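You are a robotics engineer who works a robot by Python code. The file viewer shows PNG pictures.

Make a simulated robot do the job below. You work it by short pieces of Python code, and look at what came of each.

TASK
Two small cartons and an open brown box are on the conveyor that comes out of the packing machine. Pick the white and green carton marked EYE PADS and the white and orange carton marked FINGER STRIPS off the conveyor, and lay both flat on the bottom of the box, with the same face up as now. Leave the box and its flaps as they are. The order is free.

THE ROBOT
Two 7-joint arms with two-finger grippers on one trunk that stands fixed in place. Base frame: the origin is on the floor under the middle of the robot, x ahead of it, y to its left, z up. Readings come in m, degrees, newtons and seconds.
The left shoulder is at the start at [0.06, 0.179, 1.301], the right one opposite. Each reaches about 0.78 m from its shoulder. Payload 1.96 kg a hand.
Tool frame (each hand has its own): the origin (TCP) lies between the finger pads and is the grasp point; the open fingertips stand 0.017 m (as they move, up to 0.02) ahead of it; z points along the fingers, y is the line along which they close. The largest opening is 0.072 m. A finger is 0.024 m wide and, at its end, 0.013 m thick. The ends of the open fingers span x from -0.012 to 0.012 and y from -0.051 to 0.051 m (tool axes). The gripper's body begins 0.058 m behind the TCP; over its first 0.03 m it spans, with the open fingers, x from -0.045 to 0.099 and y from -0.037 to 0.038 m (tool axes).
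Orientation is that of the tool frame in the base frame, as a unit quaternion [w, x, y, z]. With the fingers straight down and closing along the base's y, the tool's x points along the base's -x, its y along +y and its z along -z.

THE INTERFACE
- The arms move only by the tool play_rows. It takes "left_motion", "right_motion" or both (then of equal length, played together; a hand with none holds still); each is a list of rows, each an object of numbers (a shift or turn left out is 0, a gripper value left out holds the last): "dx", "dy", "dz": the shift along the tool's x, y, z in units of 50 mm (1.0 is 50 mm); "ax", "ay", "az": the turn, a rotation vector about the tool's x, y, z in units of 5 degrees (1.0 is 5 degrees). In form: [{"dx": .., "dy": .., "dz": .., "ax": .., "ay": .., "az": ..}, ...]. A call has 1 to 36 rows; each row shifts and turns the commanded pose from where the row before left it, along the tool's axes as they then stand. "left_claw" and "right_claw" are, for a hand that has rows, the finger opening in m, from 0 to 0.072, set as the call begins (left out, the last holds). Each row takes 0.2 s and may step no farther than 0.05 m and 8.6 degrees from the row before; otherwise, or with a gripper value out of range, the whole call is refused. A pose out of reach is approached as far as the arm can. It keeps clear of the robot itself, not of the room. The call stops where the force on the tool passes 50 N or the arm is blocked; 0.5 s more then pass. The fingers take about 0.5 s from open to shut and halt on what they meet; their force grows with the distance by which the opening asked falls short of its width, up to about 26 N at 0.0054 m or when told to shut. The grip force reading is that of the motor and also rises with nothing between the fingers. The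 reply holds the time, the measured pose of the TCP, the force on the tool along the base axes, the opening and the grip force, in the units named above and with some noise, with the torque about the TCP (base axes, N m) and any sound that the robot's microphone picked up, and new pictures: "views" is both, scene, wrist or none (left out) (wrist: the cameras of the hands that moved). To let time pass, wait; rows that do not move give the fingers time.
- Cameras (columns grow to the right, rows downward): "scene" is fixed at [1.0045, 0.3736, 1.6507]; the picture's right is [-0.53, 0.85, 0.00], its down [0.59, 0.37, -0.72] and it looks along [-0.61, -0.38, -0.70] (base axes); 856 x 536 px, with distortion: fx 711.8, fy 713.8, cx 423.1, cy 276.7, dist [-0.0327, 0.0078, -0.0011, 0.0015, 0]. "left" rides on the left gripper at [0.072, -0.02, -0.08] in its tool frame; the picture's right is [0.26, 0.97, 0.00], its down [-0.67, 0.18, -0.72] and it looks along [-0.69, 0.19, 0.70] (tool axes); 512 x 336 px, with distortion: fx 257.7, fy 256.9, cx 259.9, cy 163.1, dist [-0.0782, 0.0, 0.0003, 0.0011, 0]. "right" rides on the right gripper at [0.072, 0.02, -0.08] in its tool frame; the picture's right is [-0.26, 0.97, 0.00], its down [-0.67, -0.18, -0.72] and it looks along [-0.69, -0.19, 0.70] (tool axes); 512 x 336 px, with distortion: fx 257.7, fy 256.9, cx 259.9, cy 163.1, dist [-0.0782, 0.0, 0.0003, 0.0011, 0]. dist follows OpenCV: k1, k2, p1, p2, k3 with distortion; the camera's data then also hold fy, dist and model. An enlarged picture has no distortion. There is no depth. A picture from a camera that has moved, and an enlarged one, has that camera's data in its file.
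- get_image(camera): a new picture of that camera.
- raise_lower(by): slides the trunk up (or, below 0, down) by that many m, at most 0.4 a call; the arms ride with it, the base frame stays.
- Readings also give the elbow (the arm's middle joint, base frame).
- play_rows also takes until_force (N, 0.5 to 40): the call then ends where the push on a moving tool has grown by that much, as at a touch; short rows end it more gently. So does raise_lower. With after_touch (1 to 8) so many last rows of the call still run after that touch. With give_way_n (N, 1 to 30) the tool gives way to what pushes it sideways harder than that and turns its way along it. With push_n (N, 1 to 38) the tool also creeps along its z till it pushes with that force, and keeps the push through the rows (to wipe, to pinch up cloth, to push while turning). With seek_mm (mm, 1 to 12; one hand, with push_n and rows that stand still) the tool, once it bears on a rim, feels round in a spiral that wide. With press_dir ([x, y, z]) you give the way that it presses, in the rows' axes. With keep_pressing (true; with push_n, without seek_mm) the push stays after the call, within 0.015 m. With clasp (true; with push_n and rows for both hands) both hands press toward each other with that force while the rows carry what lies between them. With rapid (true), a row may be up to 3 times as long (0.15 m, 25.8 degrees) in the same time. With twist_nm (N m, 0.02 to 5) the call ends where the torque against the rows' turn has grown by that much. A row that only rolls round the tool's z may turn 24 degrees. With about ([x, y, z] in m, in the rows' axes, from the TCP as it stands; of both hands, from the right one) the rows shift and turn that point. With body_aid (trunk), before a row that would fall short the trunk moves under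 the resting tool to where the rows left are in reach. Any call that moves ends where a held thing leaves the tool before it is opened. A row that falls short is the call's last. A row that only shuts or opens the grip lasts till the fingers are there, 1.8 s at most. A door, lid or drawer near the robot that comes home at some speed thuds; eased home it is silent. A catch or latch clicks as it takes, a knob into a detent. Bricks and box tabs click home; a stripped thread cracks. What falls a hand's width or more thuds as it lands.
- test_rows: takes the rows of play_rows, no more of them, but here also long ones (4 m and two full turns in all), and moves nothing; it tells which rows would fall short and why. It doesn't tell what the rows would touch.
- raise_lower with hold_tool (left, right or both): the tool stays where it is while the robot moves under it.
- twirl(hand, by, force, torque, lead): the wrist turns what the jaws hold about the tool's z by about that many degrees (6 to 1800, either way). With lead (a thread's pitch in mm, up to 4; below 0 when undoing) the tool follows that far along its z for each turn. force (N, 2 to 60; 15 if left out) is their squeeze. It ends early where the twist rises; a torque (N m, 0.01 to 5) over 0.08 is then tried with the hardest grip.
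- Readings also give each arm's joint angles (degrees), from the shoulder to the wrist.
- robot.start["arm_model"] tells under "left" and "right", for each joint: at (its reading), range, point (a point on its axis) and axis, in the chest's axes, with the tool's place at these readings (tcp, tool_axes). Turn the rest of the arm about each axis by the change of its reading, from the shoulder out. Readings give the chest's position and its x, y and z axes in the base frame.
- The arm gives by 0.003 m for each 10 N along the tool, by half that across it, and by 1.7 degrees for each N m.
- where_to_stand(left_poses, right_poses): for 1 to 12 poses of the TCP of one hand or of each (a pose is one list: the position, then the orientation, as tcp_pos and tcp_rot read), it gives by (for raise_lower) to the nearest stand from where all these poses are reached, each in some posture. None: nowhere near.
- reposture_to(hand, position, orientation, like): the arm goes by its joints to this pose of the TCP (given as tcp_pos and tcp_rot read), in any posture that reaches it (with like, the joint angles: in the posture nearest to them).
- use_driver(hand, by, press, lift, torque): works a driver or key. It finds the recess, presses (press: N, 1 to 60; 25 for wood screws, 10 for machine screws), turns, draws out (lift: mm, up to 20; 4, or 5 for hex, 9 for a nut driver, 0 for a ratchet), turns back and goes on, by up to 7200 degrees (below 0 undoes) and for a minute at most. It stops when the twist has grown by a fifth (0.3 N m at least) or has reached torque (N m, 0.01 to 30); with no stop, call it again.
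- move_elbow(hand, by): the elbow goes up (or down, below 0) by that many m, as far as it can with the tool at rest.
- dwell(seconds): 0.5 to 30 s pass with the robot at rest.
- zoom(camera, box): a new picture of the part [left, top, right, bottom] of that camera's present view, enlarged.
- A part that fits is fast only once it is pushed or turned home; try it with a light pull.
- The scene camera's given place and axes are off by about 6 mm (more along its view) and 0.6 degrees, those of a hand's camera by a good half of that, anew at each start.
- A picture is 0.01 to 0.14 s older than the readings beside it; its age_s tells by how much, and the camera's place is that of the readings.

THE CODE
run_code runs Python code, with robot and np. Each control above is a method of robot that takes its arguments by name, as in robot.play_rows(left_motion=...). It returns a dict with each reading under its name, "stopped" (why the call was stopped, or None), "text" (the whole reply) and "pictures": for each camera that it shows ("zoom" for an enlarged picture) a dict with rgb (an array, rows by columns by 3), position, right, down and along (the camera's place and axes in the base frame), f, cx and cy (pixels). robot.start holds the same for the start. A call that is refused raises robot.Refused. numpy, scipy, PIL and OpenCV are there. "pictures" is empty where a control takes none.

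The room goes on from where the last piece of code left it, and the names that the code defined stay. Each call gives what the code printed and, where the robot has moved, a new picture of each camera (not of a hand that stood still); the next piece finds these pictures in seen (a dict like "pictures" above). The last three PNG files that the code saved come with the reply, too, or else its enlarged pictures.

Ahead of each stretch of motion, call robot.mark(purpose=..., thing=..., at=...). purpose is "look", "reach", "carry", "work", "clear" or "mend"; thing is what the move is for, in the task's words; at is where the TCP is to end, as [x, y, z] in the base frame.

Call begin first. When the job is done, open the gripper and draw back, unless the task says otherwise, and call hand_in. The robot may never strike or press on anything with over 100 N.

Request:
begin()

```text
The code runs in /workdir/runs/start0.
time_s: 0.0
left_tcp_pos: [0.3897, 0.2777, 1.1513]
left_tcp_rot: [-0.001, 0.0, 1.0, 0.0]
left_wrist_force: [-0.8, 1.0, -0.2]
left_torque: [-0.01, 0.03, 0.01]
left_gripper_width: 0.0719
left_finger_force: 0.0
left_joint angles: [14.7, 16.3, -2.1, 122.0, 0.9, 41.7, -17.3]
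left_elbow: [0.1641, 0.2082, 1.5501]
right_tcp_pos: [0.3321, -0.0694, 1.2196]
right_tcp_rot: [0.0, 0.0, 1.0, -0.001]
right_wrist_force: [-0.2, -0.7, 0.5]
right_torque: [-0.04, 0.0, 0.0]
right_gripper_width: 0.0721
right_finger_force: 0.1
right_joint angles: [-0.8, -2.5, 20.6, 129.9, 1.1, 52.5, 20.7]
right_elbow: [0.0805, -0.1671, 1.5735]
trunk travel left (down, up): [-0.846, 0.144]
chest position: [0.001, 0.0006, 1.3]
chest axes: [[1.0, -0.0002, -0.0012], [0.0002, 1.0, -0.0005], [0.0012, 0.0005, 1.0]]
at 0 s; pictures: scene, right, left
```

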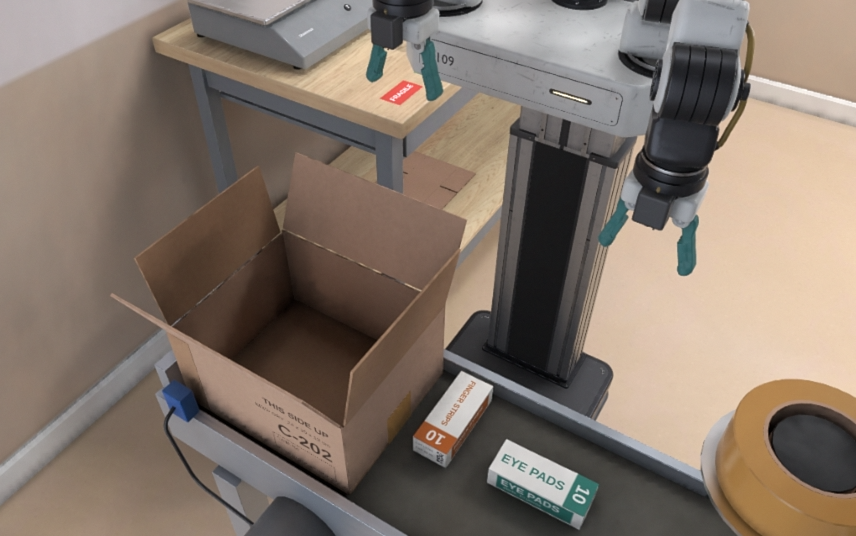

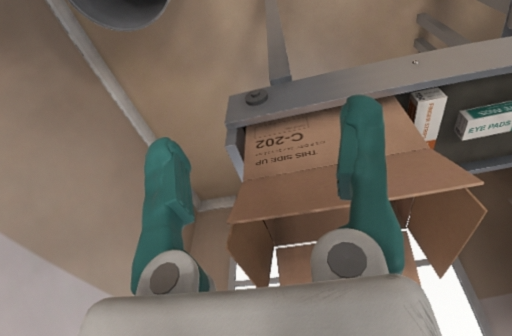

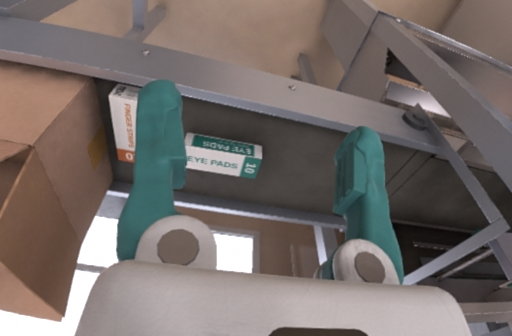

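```python
import cv2, json
from PIL import Image
S=robot.start
print(S.keys())
for k,p in S['pictures'].items():
    print(k,{a:(b if a!='rgb' else b.shape) for a,b in p.items()})
print(S['arm_model'])
z=robot.zoom(camera='scene',box=[390,350,630,536])
print({a:(b if a!='rgb' else b.shape) for a,b in z['pictures']['zoom'].items()})
z2=robot.zoom(camera='scene',box=[90,130,490,510])
z3=robot.zoom(camera='left',box=[90,60,290,200])
```

```text
dict_keys(['stopped', 'text', 'time_s', 'left_tcp_pos', 'left_tcp_rot', 'left_wrist_force', 'left_torque', 'left_gripper_width', 'left_finger_force', 'left_joint angles', 'left_elbow', 'right_tcp_pos', 'right_tcp_rot', 'right_wrist_force', 'right_torque', 'right_gripper_width', 'right_finger_force', 'right_joint angles', 'right_elbow', 'trunk travel left (down, up)', 'chest position', 'chest axes', 'pictures', 'arm_model'])
scene {'position': array([1.0045, 0.3736, 1.6507]), 'right': array([-0.5252,  0.851 ,  0.    ]), 'down': array([ 0.5922,  0.3655, -0.7181]), 'along': array([-0.6111, -0.3772, -0.6959]), 'f': 711.8, 'cx': 423.1, 'cy': 276.7, 'fy': 713.8, 'dist': array([-0.0327,  0.0078, -0.0011,  0.0015,  0.    ]), 'model': 'radial', 'age_s': 0.054, 'rgb': (536, 856, 3)}
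right {'position': array([ 0.2609, -0.0498,  1.2996]), 'right': array([ 0.2609,  0.9654, -0.0018]), 'down': array([ 0.6752, -0.1811,  0.715 ]), 'along': array([ 0.6899, -0.1878, -0.6991]), 'f': 257.7, 'cx': 259.9, 'cy': 163.1, 'fy': 256.9, 'dist': array([-0.0782,  0.    ,  0.0003,  0.0011,  0.    ]), 'model': 'radial', 'age_s': 0.043, 'rgb': (336, 512, 3)}
left {'position': array([0.3174, 0.2585, 1.2304]), 'right': array([-2.619e-01,  9.652e-01, -4.000e-04]), 'down': array([0.6751, 0.1835, 0.7146]), 'along': array([ 0.6897,  0.1868, -0.6996]), 'f': 257.7, 'cx': 259.9, 'cy': 163.1, 'fy': 256.9, 'dist': array([-0.0782,  0.    ,  0.0003,  0.0011,  0.    ]), 'model': 'radial', 'age_s': 0.048, 'rgb': (336, 512, 3)}
{'left': {'at': [14.71, 16.29, -2.05, 121.99, 0.87, 41.74, -17.34], 'range': [[-129.0, 129.0], [-18.0, 155.0], [-147.0, 147.0], [2.0, 147.0], [-164.0, 164.0], [-115.0, 55.0], [-172.0, 172.0]], 'point': [[0.0586, 0.1779, -0.0994], [0.0585, 0.1779, 0.0006], [0.0804, 0.1836, 0.0783], [0.1632, 0.2066, 0.2501], [0.2517, 0.2337, 0.1984], [0.3871, 0.276, 0.0398], [0.3872, 0.276, -0.0302]], 'axis': [[-0.0012, -0.0005, 1.0], [-0.254, 0.9672, 0.0002], [-0.2702, -0.0708, -0.9602], [-0.2871, 0.9578, 0.0102], [-0.6363, -0.1987, 0.7454], [-0.2979, 0.9546, 0.0001], [-0.001, -0.0005, 1.0]], 'slides': [False, False, False, False, False, False, False], 'tcp': [0.3873, 0.276, -0.1482], 'tool_axes': [[-1.0, 0.0001, -0.001], [0.0001, 1.0, 0.0005], [0.001, 0.0005, -1.0]]}, 'right': {'at': [-0.82, -2.49, 20.63, 129.85, 1.11, 52.49, 20.73], 'range': [[-129.0, 129.0], [-18.0, 155.0], [-147.0, 147.0], [2.0, 147.0], [-164.0, 164.0], [-115.0, 55.0], [-172.0, 172.0]], 'point': [[0.0586, -0.1792, -0.0996], [0.0585, -0.1792, 0.0004], [0.0549, -0.1793, 0.0813], [0.0786, -0.1669, 0.2715], [0.1724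, -0.1306, 0.238], [0.3304, -0.0708, 0.1086], [0.3305, -0.0707, 0.0386]], 'axis': [[0.0012, 0.0005, -1.0], [-0.0142, 0.9999, 0.0005], [-0.0446, -0.0011, 0.999], [-0.3652, 0.9308, -0.0152], [0.7424, 0.2813, -0.608], [-0.3542, 0.9352, 0.0002], [0.0009, 0.0006, -1.0]], 'slides': [False, False, False, False, False, False, False], 'tcp': [0.3306, -0.0706, -0.0794], 'tool_axes': [[-1.0, -0.0002, -0.0009], [-0.0002, 1.0, 0.0006], [0.0009, 0.0006, -1.0]]}}
{'position': array([1.0045, 0.3736, 1.6507]), 'right': array([-0.5252,  0.851 ,  0.    ]), 'down': array([ 0.5922,  0.3655, -0.7181]), 'along': array([-0.6111, -0.3772, -0.6959]), 'f': 2038.8, 'cx': 177.8, 'cy': -209.5, 'age_s': 0.054, 'rgb': (537, 856, 3)}
at 0 s; pictures: 002_zoom.png, 003_zoom.png, 004_zoom.png
```

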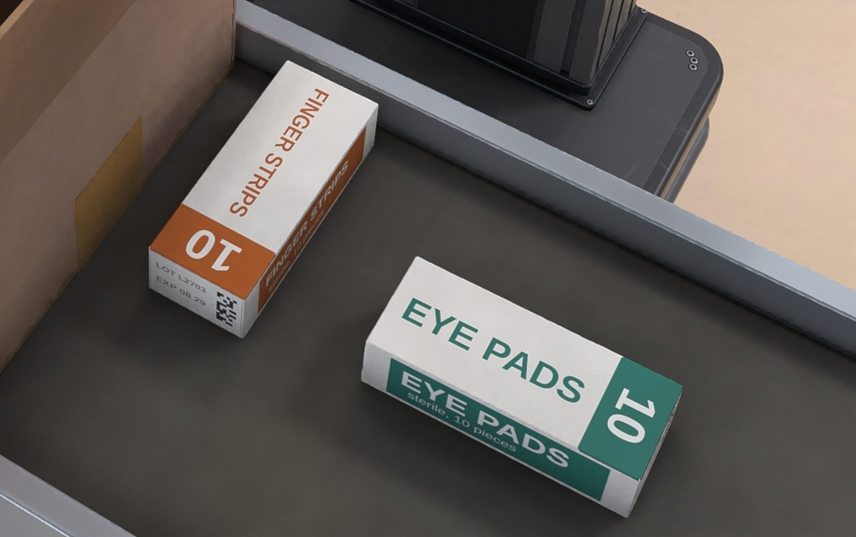

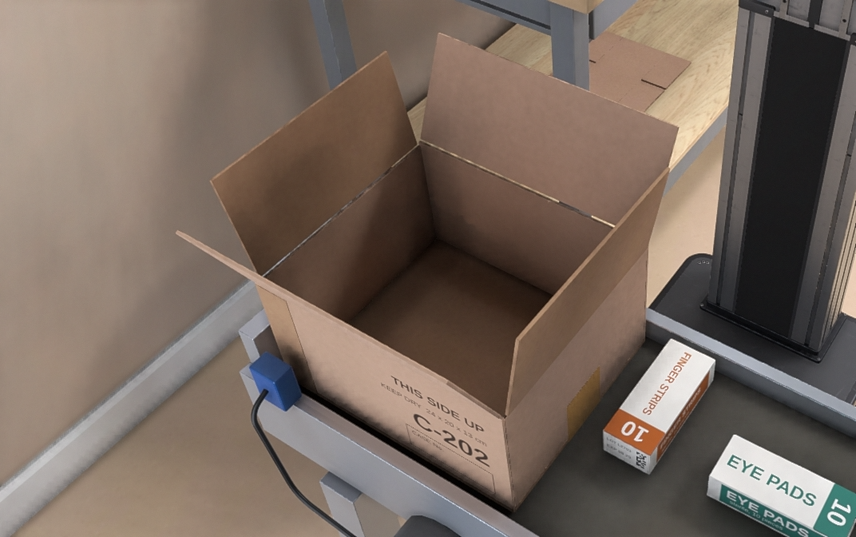

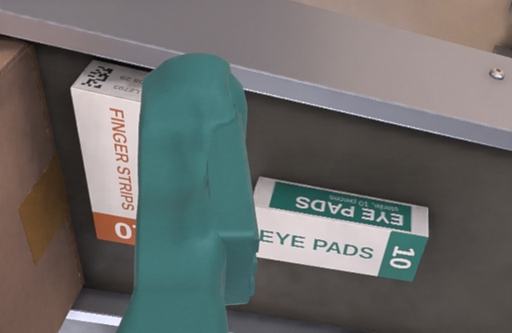

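```python
Z1=z['pictures']['zoom'];Z2=z2['pictures']['zoom'];Z3=z3['pictures']['zoom']
Z4=robot.zoom(camera='right',box=[382,70,512,160])['pictures']['zoom']
Z5=robot.zoom(camera='right',box=[212,80,512,300])['pictures']['zoom']
Z6=robot.zoom(camera='scene',box=[230,380,370,480])['pictures']['zoom']
def save(p,name,s=2):
    im=Image.fromarray(p['rgb']);im=im.resize((im.width*s,im.height*s),Image.LANCZOS);im.save(name)
save(Z4,'z4.png');save(Z5,'z5.png');save(Z6,'z6.png',1)
```

```text
at 0 s; pictures: z4.png, z5.png, z6.png
```

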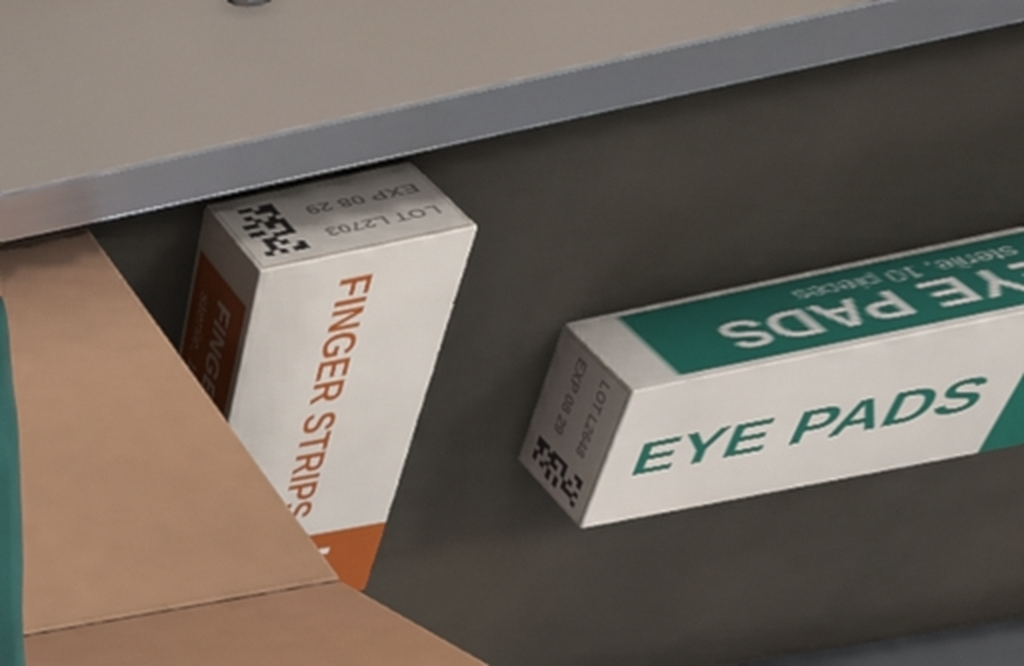

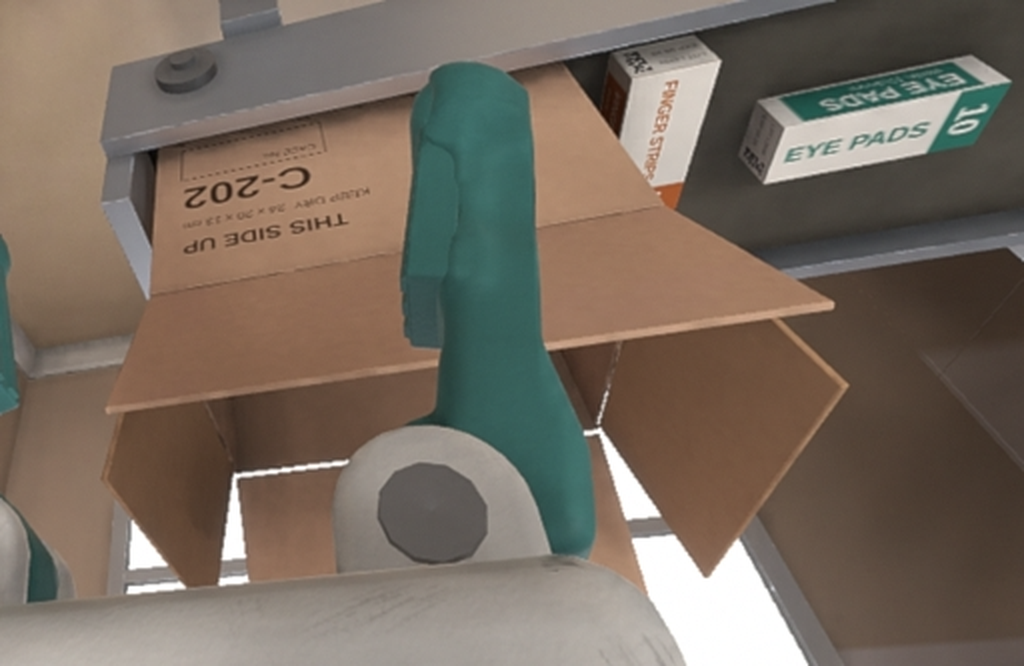

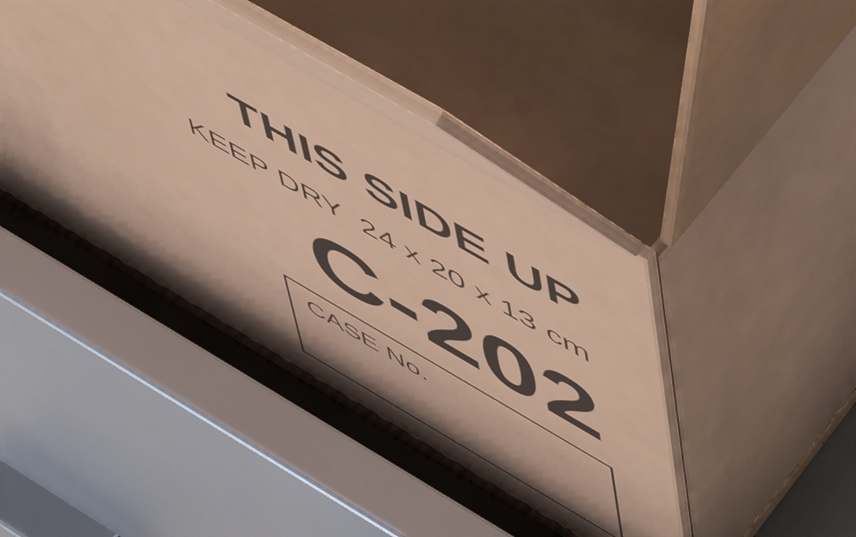

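```python
def ray(p,u,v):
    if 'dist' in p and p.get('dist') is not None:
        K=np.array([[p['f'],0,p['cx']],[0,p.get('fy',p['f']),p['cy']],[0,0,1.]])
        x,y=cv2.undistortPoints(np.array([[[u,v]]],float),K,np.array(p['dist']))[0,0]
    else:
        x=(u-p['cx'])/p['f'];y=(v-p['cy'])/p.get('fy',p['f'])
    d=x*np.array(p['right'])+y*np.array(p['down'])+np.array(p['along'])
    return np.array(p['position']),d/np.linalg.norm(d)
def proj(p,X):
    X=np.atleast_2d(X)-p['position']
    c=np.stack([X@p['right'],X@p['down'],X@p['along']],1)
    K=np.array([[p['f'],0,p['cx']],[0,p.get('fy',p['f']),p['cy']],[0,0,1.]])
    d=np.array(p['dist']) if p.get('dist') is not None else np.zeros(5)
    return cv2.projectPoints(c,np.zeros(3),np.zeros(3),K,d)[0][:,0]
def tri(*obs):
    A=np.zeros((3,3));b=np.zeros(3);R=[]
    for p,u,v in obs:
        o,d=ray(p,u,v);M=np.eye(3)-np.outer(d,d);A+=M;b+=M@o;R.append((o,M))
    X=np.linalg.solve(A,b)
    return X,[round(float(np.linalg.norm(M@(X-o)))*1000,1) for o,M in R]
def atz(p,u,v,z):
    o,d=ray(p,u,v);return o+d*(z-o[2])/d[2]
np.set_printoptions(precision=4,suppress=True)
pts={'A':[(Z1,289,61),(Z4,130.3,134.3),(Z3,71,87)],
'B':[(Z1,378,104),(Z4,238.3,112.8)],
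'D':[(Z1,149,247),(Z3,97,239)],
'E':[(Z1,417,257),(Z4,315.8,195.3)],
'H':[(Z1,366,341),(Z4,291.3,263.3)],
'F':[(Z1,683,385),(Z5,504.8,41.3),(Z3,429,237)],
'G':[(Z1,641,482),(Z5,486.8,71.8),(Z3,413,281)],
'nearflap+y':[(Z2,678,128),(Z5,416,152)],
'nearflap-y':[(Z2,439,34),(Z5,53.5,205)],
'+yflap near':[(Z2,668,169),(Z5,424,192)],
'+yflap far':[(Z2,517,339),(Z5,353.5,288)],
'-yflap near':[(Z2,386,51),(Z5,52,239)],
'rim far +y':[(Z2,505,417),(Z5,299,215)],
'rim far -y':[(Z2,262,277),(Z5,117,236)],
}
for k,o in pts.items(): print(k,*tri(*o))
```

```text
A [0.5178 0.1273 0.9666] [2.3, 4.0, 4.6]
B [0.5215 0.1724 0.9689] [0.6, 0.6]
D [0.6272 0.1259 0.9654] [1.7, 1.7]
E [0.5794 0.2195 0.9692] [0.7, 0.7]
H [0.6226 0.2203 0.9702] [0.5, 0.5]
F [0.5748 0.3294 0.9663] [0.9, 4.3, 4.5]
G [0.6188 0.3308 0.9666] [0.8, 3.8, 4.0]
nearflap+y [0.4755 0.1013 1.1598] [0.6, 0.6]
nearflap-y [ 0.4715 -0.1388  1.1605] [3.1, 3.1]
+yflap near [0.5232 0.12   1.1627] [0.1, 0.1]
+yflap far [0.7108 0.1178 1.165 ] [1.7, 1.7]
-yflap near [ 0.5178 -0.1573  1.1636] [2.8, 2.8]
rim far +y [0.714  0.1    1.0718] [3.3, 3.3]
rim far -y [ 0.7077 -0.1393  1.0717] [4.1, 4.1]
at 0 s; pictures: none, as the robot has not moved
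```

```python
Z7=robot.zoom(camera='scene',box=[470,0,856,290])['pictures']['zoom']
Z8=robot.zoom(camera='scene',box=[310,0,510,125])['pictures']['zoom']
Z9=robot.zoom(camera='left',box=[0,0,512,336])['pictures']['zoom']
save(Z7,'z7.png');save(Z8,'z8.png',1);save(Z9,'z9.png',2)
for p in (Z7,Z8,Z9): print(p['f'],p['cx'],p['cy'],p['rgb'].shape)
```

```text
1305.2 29.9 511.3 (537, 856, 3)
3032.1 485.0 1181.0 (537, 856, 3)
212.3 263.3 160.9 (333, 512, 3)
at 0 s; pictures: z7.png, z8.png, z9.png
```

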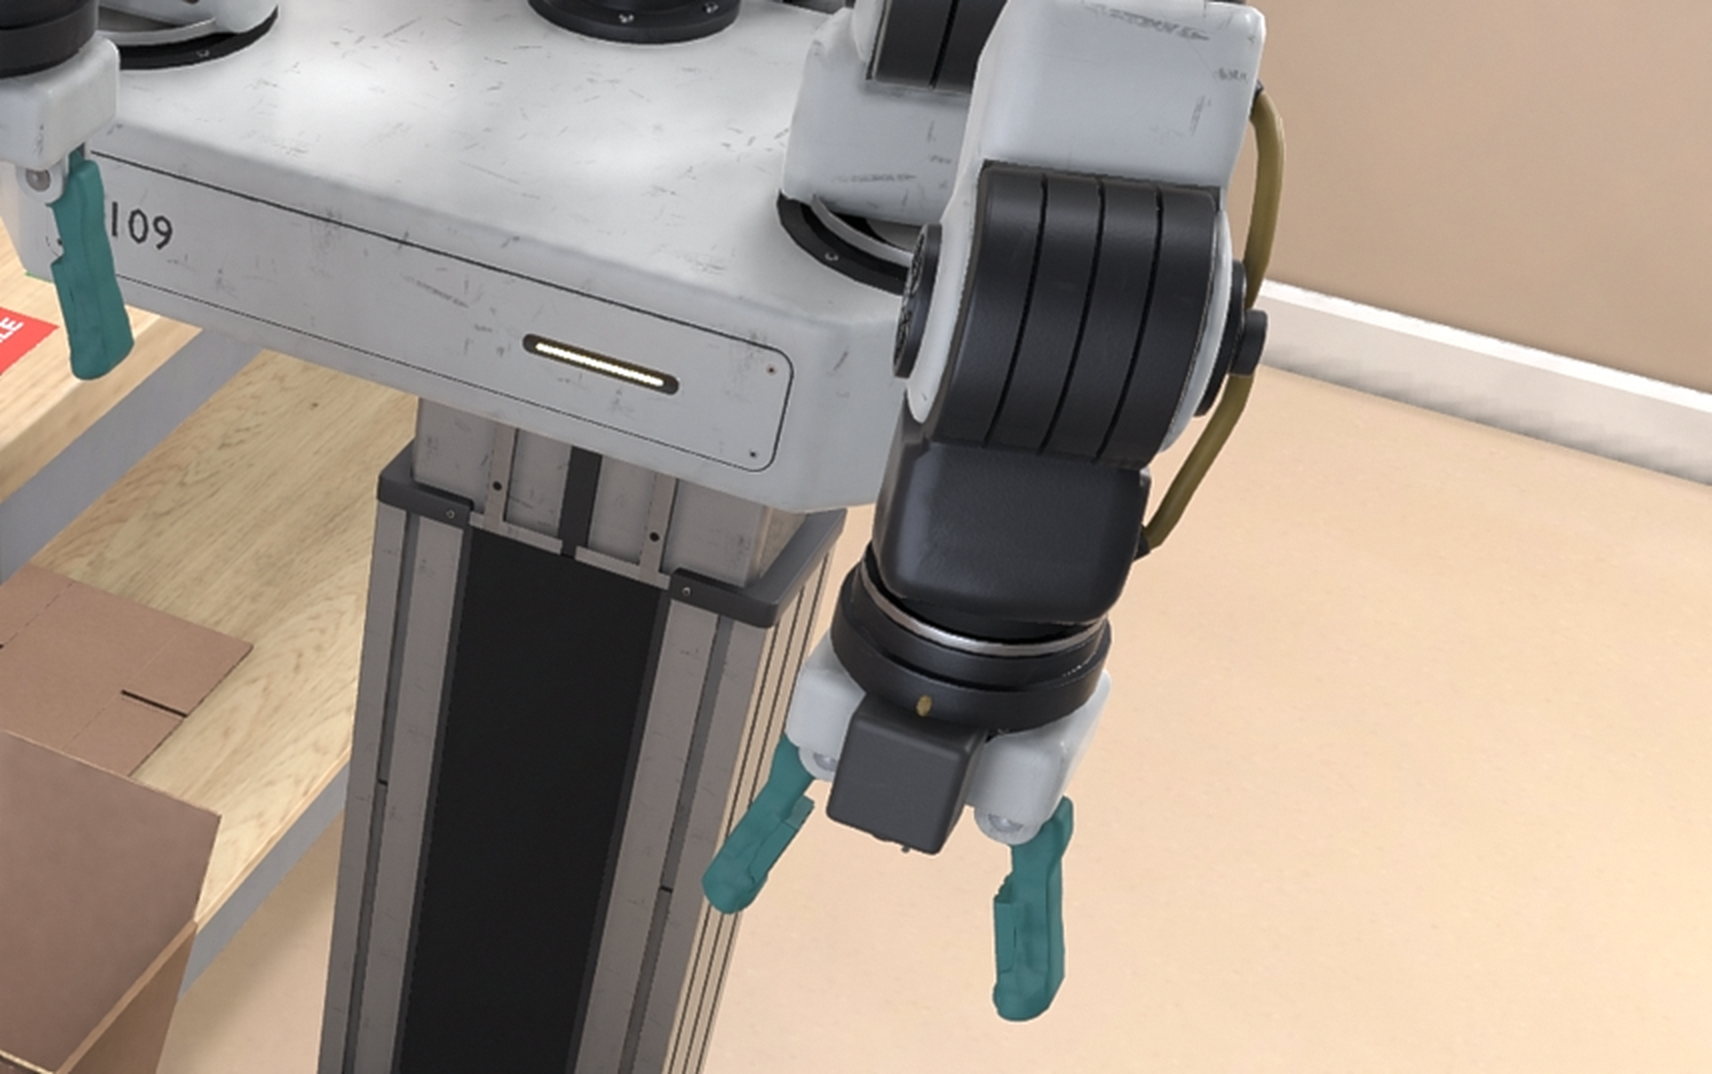

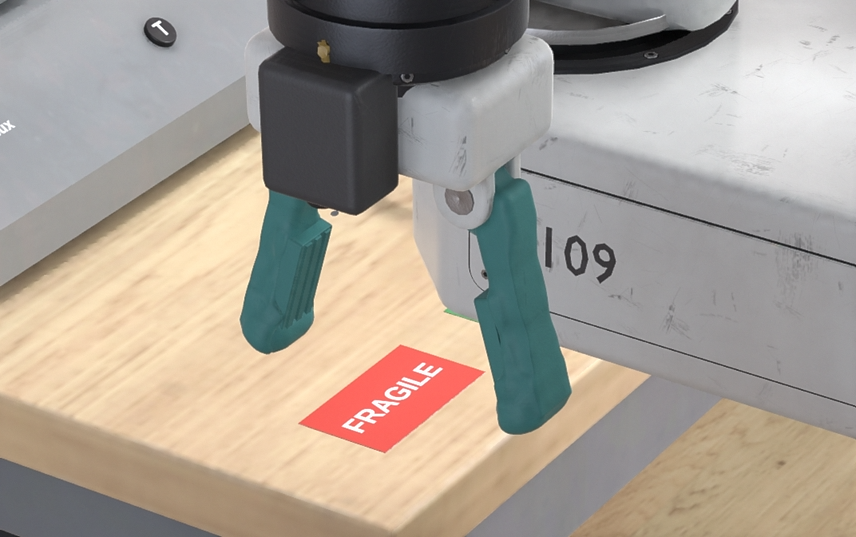

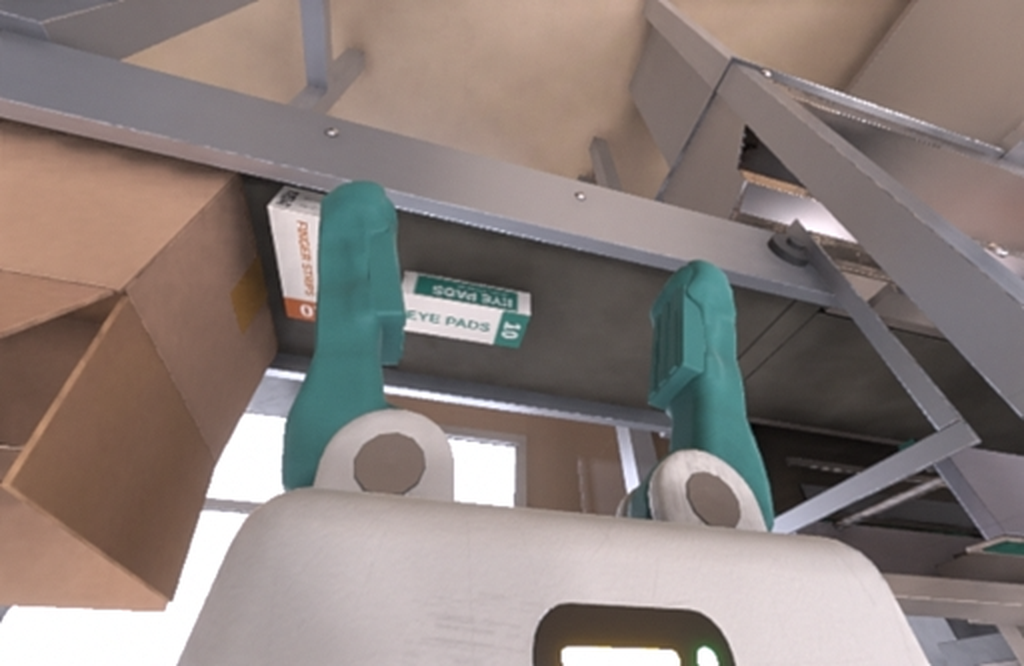

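```python
from scipy.spatial.transform import Rotation as Rot
from scipy.optimize import least_squares
AM=S['arm_model']['left']
def q2R(q): return Rot.from_quat([q[1],q[2],q[3],q[0]]).as_matrix()
def R2q(R):
    x,y,z,w=Rot.from_matrix(R).as_quat();return [w,x,y,z]
AX=np.array(AM['axis']);AX/=np.linalg.norm(AX,axis=1)[:,None];PT=np.array(AM['point']);AT=np.array(AM['at'])
def rod(a,t):
    K=np.array([[0,-a[2],a[1]],[a[2],0,-a[0]],[-a[1],a[0],0]]);return np.eye(3)+np.sin(t)*K+(1-np.cos(t))*K@K
CH0=np.array(S['chest position']);CA0=np.array(S['chest axes']).T
def fk(q,ch=CH0,ca=CA0):
    R=ca.copy();t=np.array(ch,float);P=[];A=[];Rs=[]
    for i in range(7):
        P.append(R@PT[i]+t);A.append(R@AX[i])
        r=rod(AX[i],np.radians(q[i]-AT[i]));t=t+R@(PT[i]-r@PT[i]);R=R@r;Rs.append(R)
    return R@np.array(AM['tcp'])+t,R@np.array(AM['tool_axes']).T,np.array(P),np.array(A)
print(fk(S['left_joint angles']))
r=robot.test_rows(left_motion=[{'dx':-4.1,'dz':3.7,'az':-18}])
print(r)
r=robot.test_rows(left_motion=[{'dx':-3.6,'dy':-5,'dz':-1.5,'az':-18}])
print(r)
ZL=robot.zoom(camera='left',box=[0,40,200,336])['pictures']['zoom']
save(ZL,'zl.png',3);save(Z2,'z2.png',2);save(Z1,'z1.png',2)
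```

```text
(array([0.3882, 0.2767, 1.1511]), array([[-1.    , -0.0015,  0.0002],
       [-0.0015,  1.    ,  0.    ],
       [-0.0002,  0.    , -1.    ]]), array([[0.0595, 0.1784, 1.2004],
       [0.0595, 0.1785, 1.3004],
       [0.0815, 0.1842, 1.3781],
       [0.1646, 0.2073, 1.5498],
       [0.253 , 0.2344, 1.4979],
       [0.3881, 0.2767, 1.3391],
       [0.3882, 0.2767, 1.2691]]), array([[-0.    ,  0.    ,  1.    ],
       [-0.2536,  0.9673,  0.    ],
       [-0.2715, -0.0712, -0.9598],
       [-0.2875,  0.9577,  0.0103],
       [-0.635 , -0.1987,  0.7465],
       [-0.2987,  0.9543, -0.0001],
       [-0.0002, -0.    ,  1.    ]]))
{'stopped': None, 'text': 'every row is in reach', 'every row is in reach': '', 'pictures': {}}
{'stopped': None, 'text': 'left hand would fall short: row 1 (row 1: joint 6 at its end (1 is at the shoulder); short by 0.145 m and 41.0 degrees; another posture of the arm reaches the last pose; with body_aid the robot looks for a place from which the rows are in reach)', 'left hand would fall short': 'row 1 (row 1: joint 6 at its end (1 is at the shoulder); short by 0.145 m and 41.0 degrees; another posture of the arm reaches the last pose; with body_aid the robot looks for a place from which the rows are in reach)', 'pictures': {}}
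at 0 s; pictures: scene, zl.png, z2.png, z1.png
```

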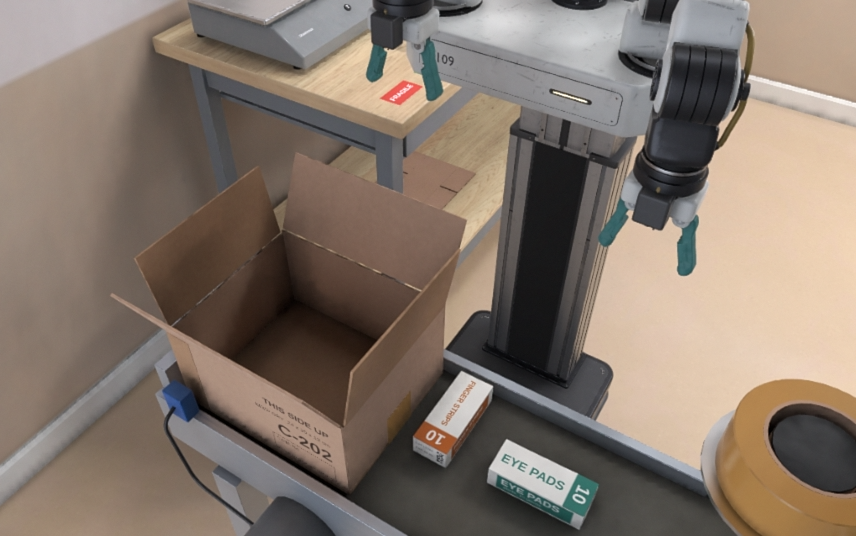

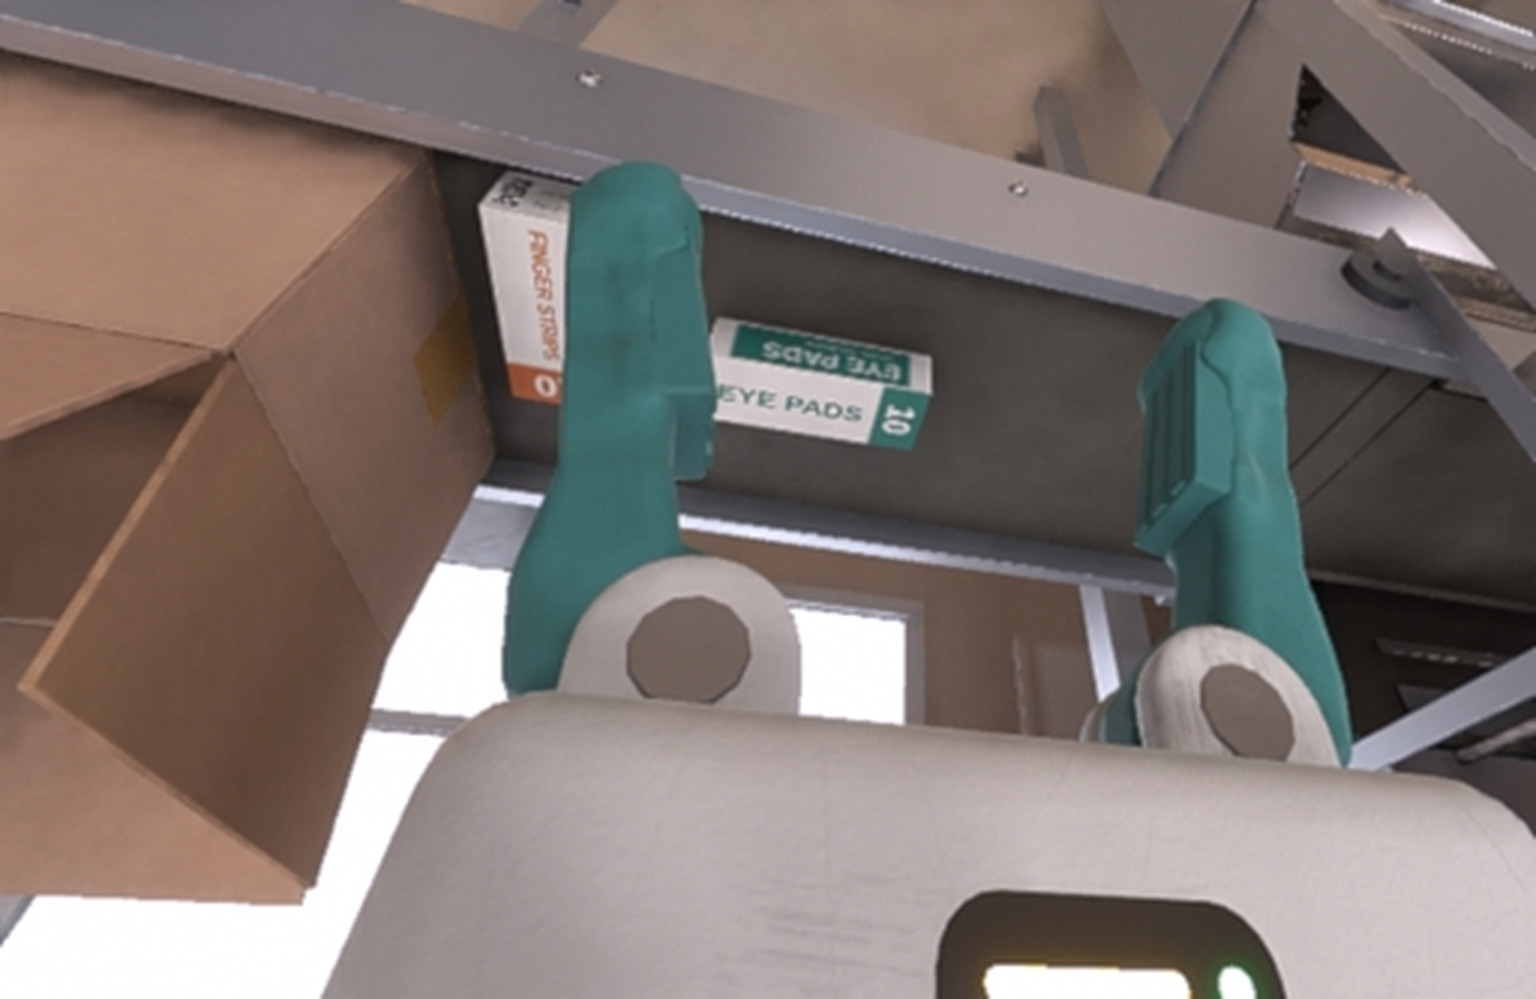

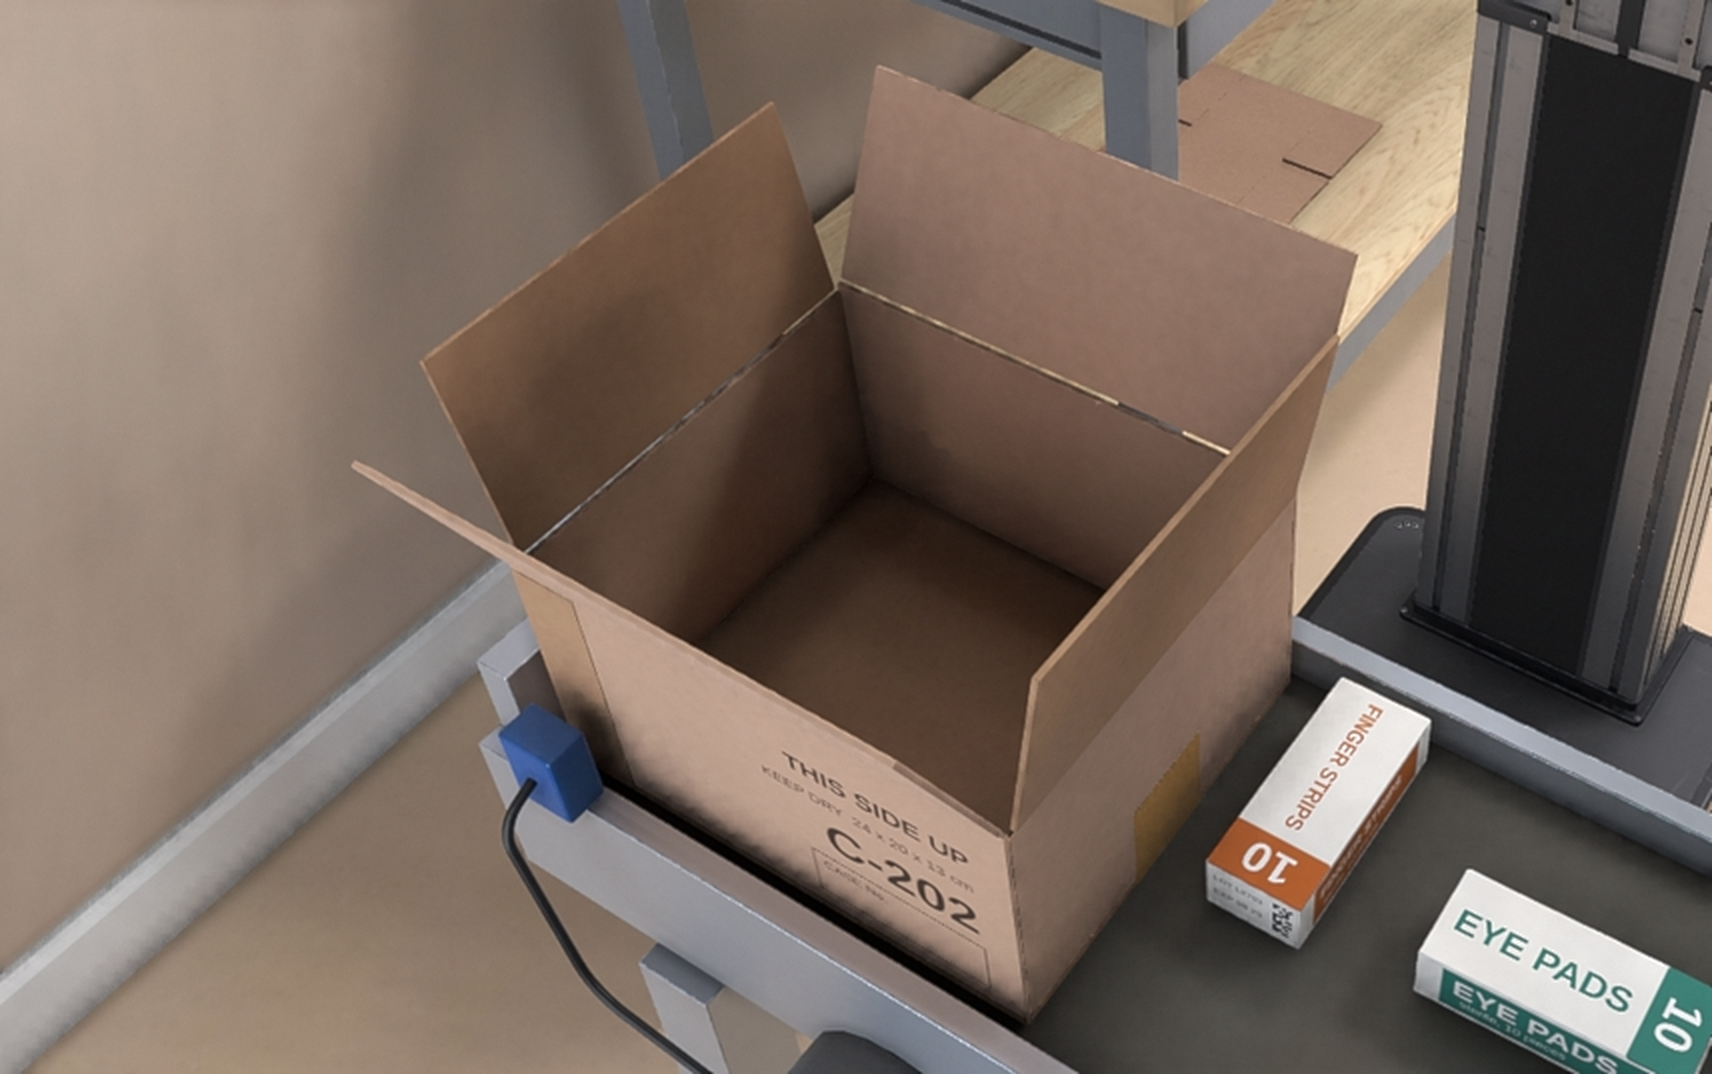

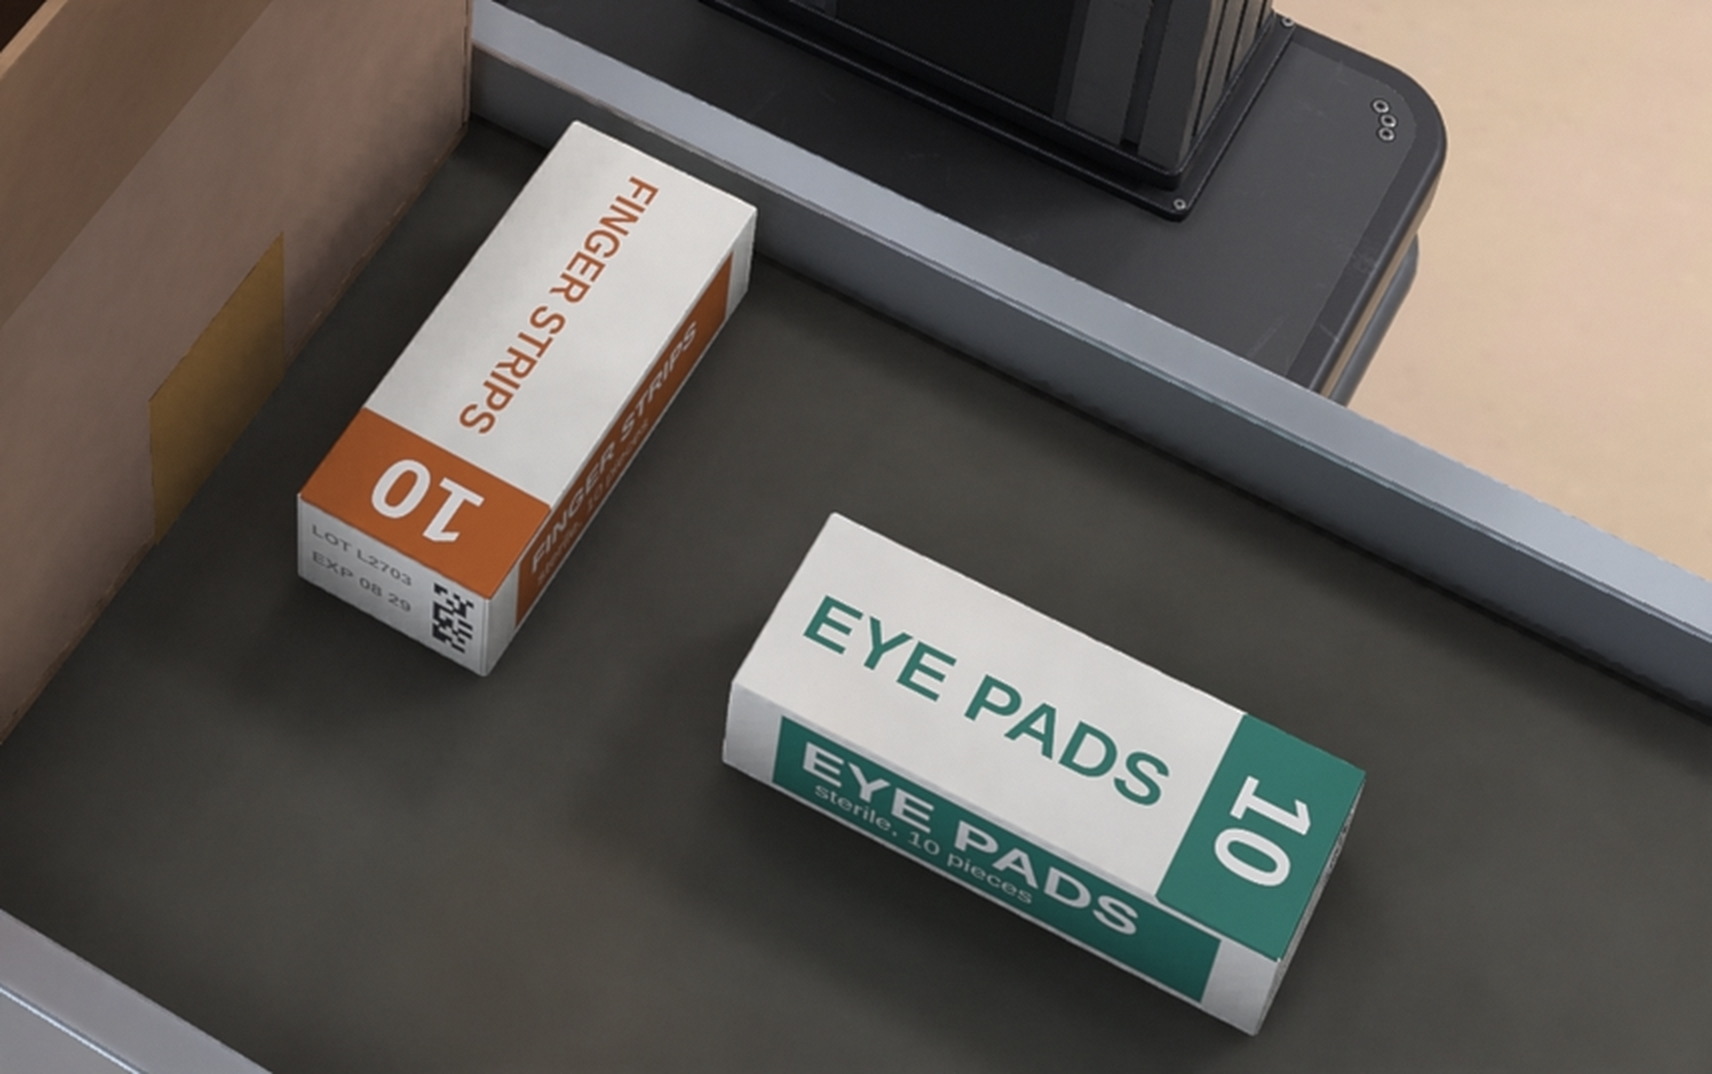

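```python
def pose(r,h='left'): return np.array(r[h+'_tcp_pos']),q2R(r[h+'_tcp_rot'])
PL0=pose(S);PR0=pose(S,'right')
for p in (Z1,Z2,Z6,Z7,Z8): p['cam']='scene';p['Rt']=np.eye(3)
for p in (Z3,Z9,ZL): p['cam']='left';p['Rt']=PL0[1]
for p in (Z4,Z5): p['cam']='right';p['Rt']=PR0[1]
RR=dict(S['pictures']['right']);RR['cam']='right';RR['Rt']=PR0[1]
OBS=[]
def add(p,s,**k):
    for n,(u,v) in k.items(): OBS.append((n,p,(u+.5)/s-.5,(v+.5)/s-.5))
add(Z1,2,A=(577,120),B=(757,208),C=(488,599),D=(298,495),Bb=(749,288),Cb=(486,677),Db=(299,576),E=(834,512),F=(1366,771),G=(1282,962),H=(732,682),Hb=(723,761),Gb=(1254,1036),b_np=(468,128))
add(Z4,2,A=(261,269),B=(477,226),Bb=(410,162),Ab=(207,206),E=(632,391),H=(583,527),Eb=(567,323),Hb=(519,457))
add(Z5,2,F=(1010,83),G=(974,144),Fb=(970,55),fn_p=(833,305),fn_m=(107,410),fp_n=(848,385),fp_f=(707,577),fm_n=(104,478),t_np=(664,205),t_nm=(150,294),ff_m=(237,477))
add(Z3,1,A=(71,87),D=(97,239),F=(429,237),G=(413,281),Fb=(428,208),Eb=(259,177))
add(ZL,3,t_np=(229,353),fp_n=(22,688),fp_f=(310,890),t_fp=(389,645),b_fp=(497,452),Lpm=(689,650),Lpp=(1247,713))
add(Z2,2,fn_p=(1357,256),fn_m=(878,66),fp_n=(1338,338),fp_f=(1034,679),fm_n=(772,101),fm_f=(423,362),ff_m=(354,464),t_fp=(1009,838),b_fp=(1029,1021),b_np=(1290,683),t_np=(1297,493),i_nm=(873,478))
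add(RR,1,Rpm=(165,277));add(Z5,2,Rpp=(432,512))
add(Z7,2,Lmp=(1004,824),Lmm=(826,762));add(Z8,1,Rmp=(460,202))
FREE=['fn_p','fn_m','fp_n','fp_f','fm_n']
def rz(a): return np.array([[np.cos(a),-np.sin(a),0],[np.sin(a),np.cos(a),0],[0,0,1]])
def model(x):
    M={};zb=x[18];bx,by,ba,Lx,Ly,Hh=x[19:25]
    for n,(sx,sy) in dict(np=(-1,1),nm=(-1,-1),fp=(1,1),fm=(1,-1)).items():
        M['b_'+n]=np.array([bx,by,zb])+rz(ba)@[sx*Lx/2,sy*Ly/2,0];M['t_'+n]=M['b_'+n]+[0,0,Hh]
        M['i_'+n]=M['b_'+n]+[-sx*.004,-sy*.004,.004]
    for names,o,sg in (('ABCD',25,[(-1,-1),(-1,1),(1,1),(1,-1)]),('EFGH',31,[(-1,-1),(-1,1),(1,1),(1,-1)])):
        cx,cy,a,l,w,h=x[o:o+6]
        for n,(sx,sy) in zip(names,sg):
            M[n+'b']=np.array([cx,cy,zb])+rz(a)@[sx*l/2,sy*w/2,0];M[n]=M[n+'b']+[0,0,h]
    px,py,pz=x[37:40]
    for h,(t,R) in (('L',PL0),('R',PR0)):
        for a,sx in (('p',1),('m',-1)):
            for b,sy in (('p',1),('m',-1)): M[h+a+b]=t+R@[sx*px,sy*py,pz]
    fl,an,af,ap,am,g1,g2=x[40:47]
    o=np.array([bx,by,zb+Hh]);Rb=rz(ba)
    for n,s in (('p',1),('m',-1)):
        M['fn_'+n]=o+Rb@[-Lx/2+.002-fl*np.sin(an),s*(Ly/2-g1),fl*np.cos(an)]
        M['ff_'+n]=o+Rb@[Lx/2-.002+fl*np.sin(af),s*(Ly/2-g1),fl*np.cos(af)]
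    for n,s in (('f',1),('n',-1)):
        M['fp_'+n]=o+Rb@[s*(Lx/2-g2),Ly/2-.002+fl*np.sin(ap),fl*np.cos(ap)]
        M['fm_'+n]=o+Rb@[s*(Lx/2-g2),-Ly/2+.002-fl*np.sin(am),fl*np.cos(am)]
    return M
CI={'scene':0,'left':6,'right':12}
def cor(p,x=None):
    x=XF if x is None else x
    e=x[CI[p['cam']]:CI[p['cam']]+6];Rt=p['Rt'];dR=Rot.from_rotvec(Rt@e[3:]).as_matrix()
    q=dict(p);q['position']=p['position']+Rt@e[:3]
    for k in('right','down','along'):q[k]=dR@p[k]
    return q
sig=np.r_[[.005]*3,[.007]*3,[.0025]*3,[.004]*3,[.0025]*3,[.004]*3]
def res(x):
    M=model(x);r=[]
    for n,p,u,v in OBS:
        r+=list((proj(cor(p,x),M[n])[0]-[u,v])/(2.5 if n[0] in 'LRi' else 1.5 if n[0] in 'ftb' else .8))
    return np.r_[r,x[:18]/sig]
x0=np.r_[np.zeros(18),.935,.613,-.02,0,.2,.24,.135,.572,.149,0,.11,.044,.033,.6,.275,0,.044,.11,.033,.01,.022,-.05,.1,.4,.4,.2,.2,.003,.005]
sol=least_squares(res,x0,x_scale=.01);XF=sol.x
sd=np.sqrt(np.diag(np.linalg.inv(sol.jac.T@sol.jac)))
def show():
    for n,a,b in (('scene',0,6),('left',6,12),('right',12,18),('belt',18,19),('box',19,25),('FS',25,31),('EP',31,37),('pivot',37,40),('flaps',40,47)): print(n,XF[a:b],'+-',sd[a:b])
show();print(np.sqrt(np.mean(sol.fun**2)))
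for i,o in enumerate(OBS):
    if np.abs(sol.fun[2*i:2*i+2]).max()>1.5: print(o[0],o[1]['cam'],sol.fun[2*i:2*i+2])
M=model(XF)
for k in M:
    if k[0] in 'ft': print(k,M[k])
```

```text
scene [-0.0111  0.0043  0.0044 -0.0003 -0.0027  0.0124] +- [0.0028 0.0022 0.0025 0.0021 0.0025 0.0026]
left [-0.0055 -0.0021  0.0008 -0.0036 -0.0036 -0.0039] +- [0.0008 0.0007 0.0017 0.0023 0.0024 0.0026]
right [ 0.0111  0.0015  0.0003  0.0118 -0.0226 -0.0102] +- [0.001  0.0007 0.0017 0.0018 0.002  0.0024]
belt [0.9457] +- [0.0022]
box [ 0.6054 -0.0204 -0.01    0.1902  0.2417  0.1261] +- [0.0013 0.0009 0.0032 0.0011 0.0013 0.0009]
FS [0.5697 0.15   0.0081 0.1091 0.0432 0.0275] +- [0.0012 0.0007 0.003  0.0004 0.0002 0.0003]
EP [0.5922 0.274  0.0327 0.0433 0.1087 0.0287] +- [0.0012 0.0008 0.0031 0.0003 0.0004 0.0003]
pivot [ 0.0109  0.0257 -0.0524] +- [0.0013 0.0006 0.0018]
flaps [ 0.096   0.4365  0.6123  0.2117  0.2025 -0.0028  0.0007] +- [0.0009 0.0099 0.0134 0.0065 0.014  0.0008 0.0007]
3.771971045282338
b_np scene [2.0401 2.5318]
Bb right [ 2.8972 -0.3216]
Ab right [ 2.4392 -1.2164]
H right [-2.6501 -1.6795]
Hb right [ 0.0733 -2.8047]
G right [-1.5097  0.4124]
fn_p right [-3.4058  0.6615]
fn_m right [-0.3552 -4.1454]
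fp_n right [-3.0158 -0.858 ]
fp_f right [-4.231  -5.0403]
fm_n right [-0.3891 -5.1225]
t_nm right [ 0.6628 -2.4299]
ff_m right [ 2.0466 39.0793]
A left [-2.1579  0.9261]
D left [ 1.5282 -1.0292]
fp_n left [ 2.0698 -1.2737]
b_fp left [-0.265  -1.9466]
Lpm left [-1.8668 -0.7561]
Lpp left [2.3677 0.085 ]
fn_p scene [1.7169 6.3552]
fn_m scene [-3.1736  2.747 ]
fp_n scene [ 2.3301 -1.3745]
fm_n scene [ 2.2267 -2.1047]
fm_f scene [ 0.9047 -4.5473]
ff_m scene [-2.9003  6.4266]
t_fp scene [ 0.4277 -4.6437]
b_fp scene [ 2.4064 -3.9501]
Rpm right [ 3.0664 -0.673 ]
Rpp right [-1.731   0.2963]
t_np [0.5115 0.1014 1.0718]
t_nm [ 0.5091 -0.1403  1.0718]
t_fp [0.7016 0.0995 1.0718]
t_fm [ 0.6992 -0.1422  1.0718]
fn_p [0.4729 0.1045 1.1588]
ff_p [0.7549 0.1017 1.1504]
fn_m [ 0.4705 -0.1427  1.1588]
ff_m [ 0.7524 -0.1455  1.1504]
fp_f [0.7011 0.1177 1.1657]
fm_f [ 0.6983 -0.1595  1.1659]
fp_n [0.5124 0.1196 1.1657]
fm_n [ 0.5096 -0.1576  1.1659]
at 0 s; pictures: none, as the robot has not moved
```

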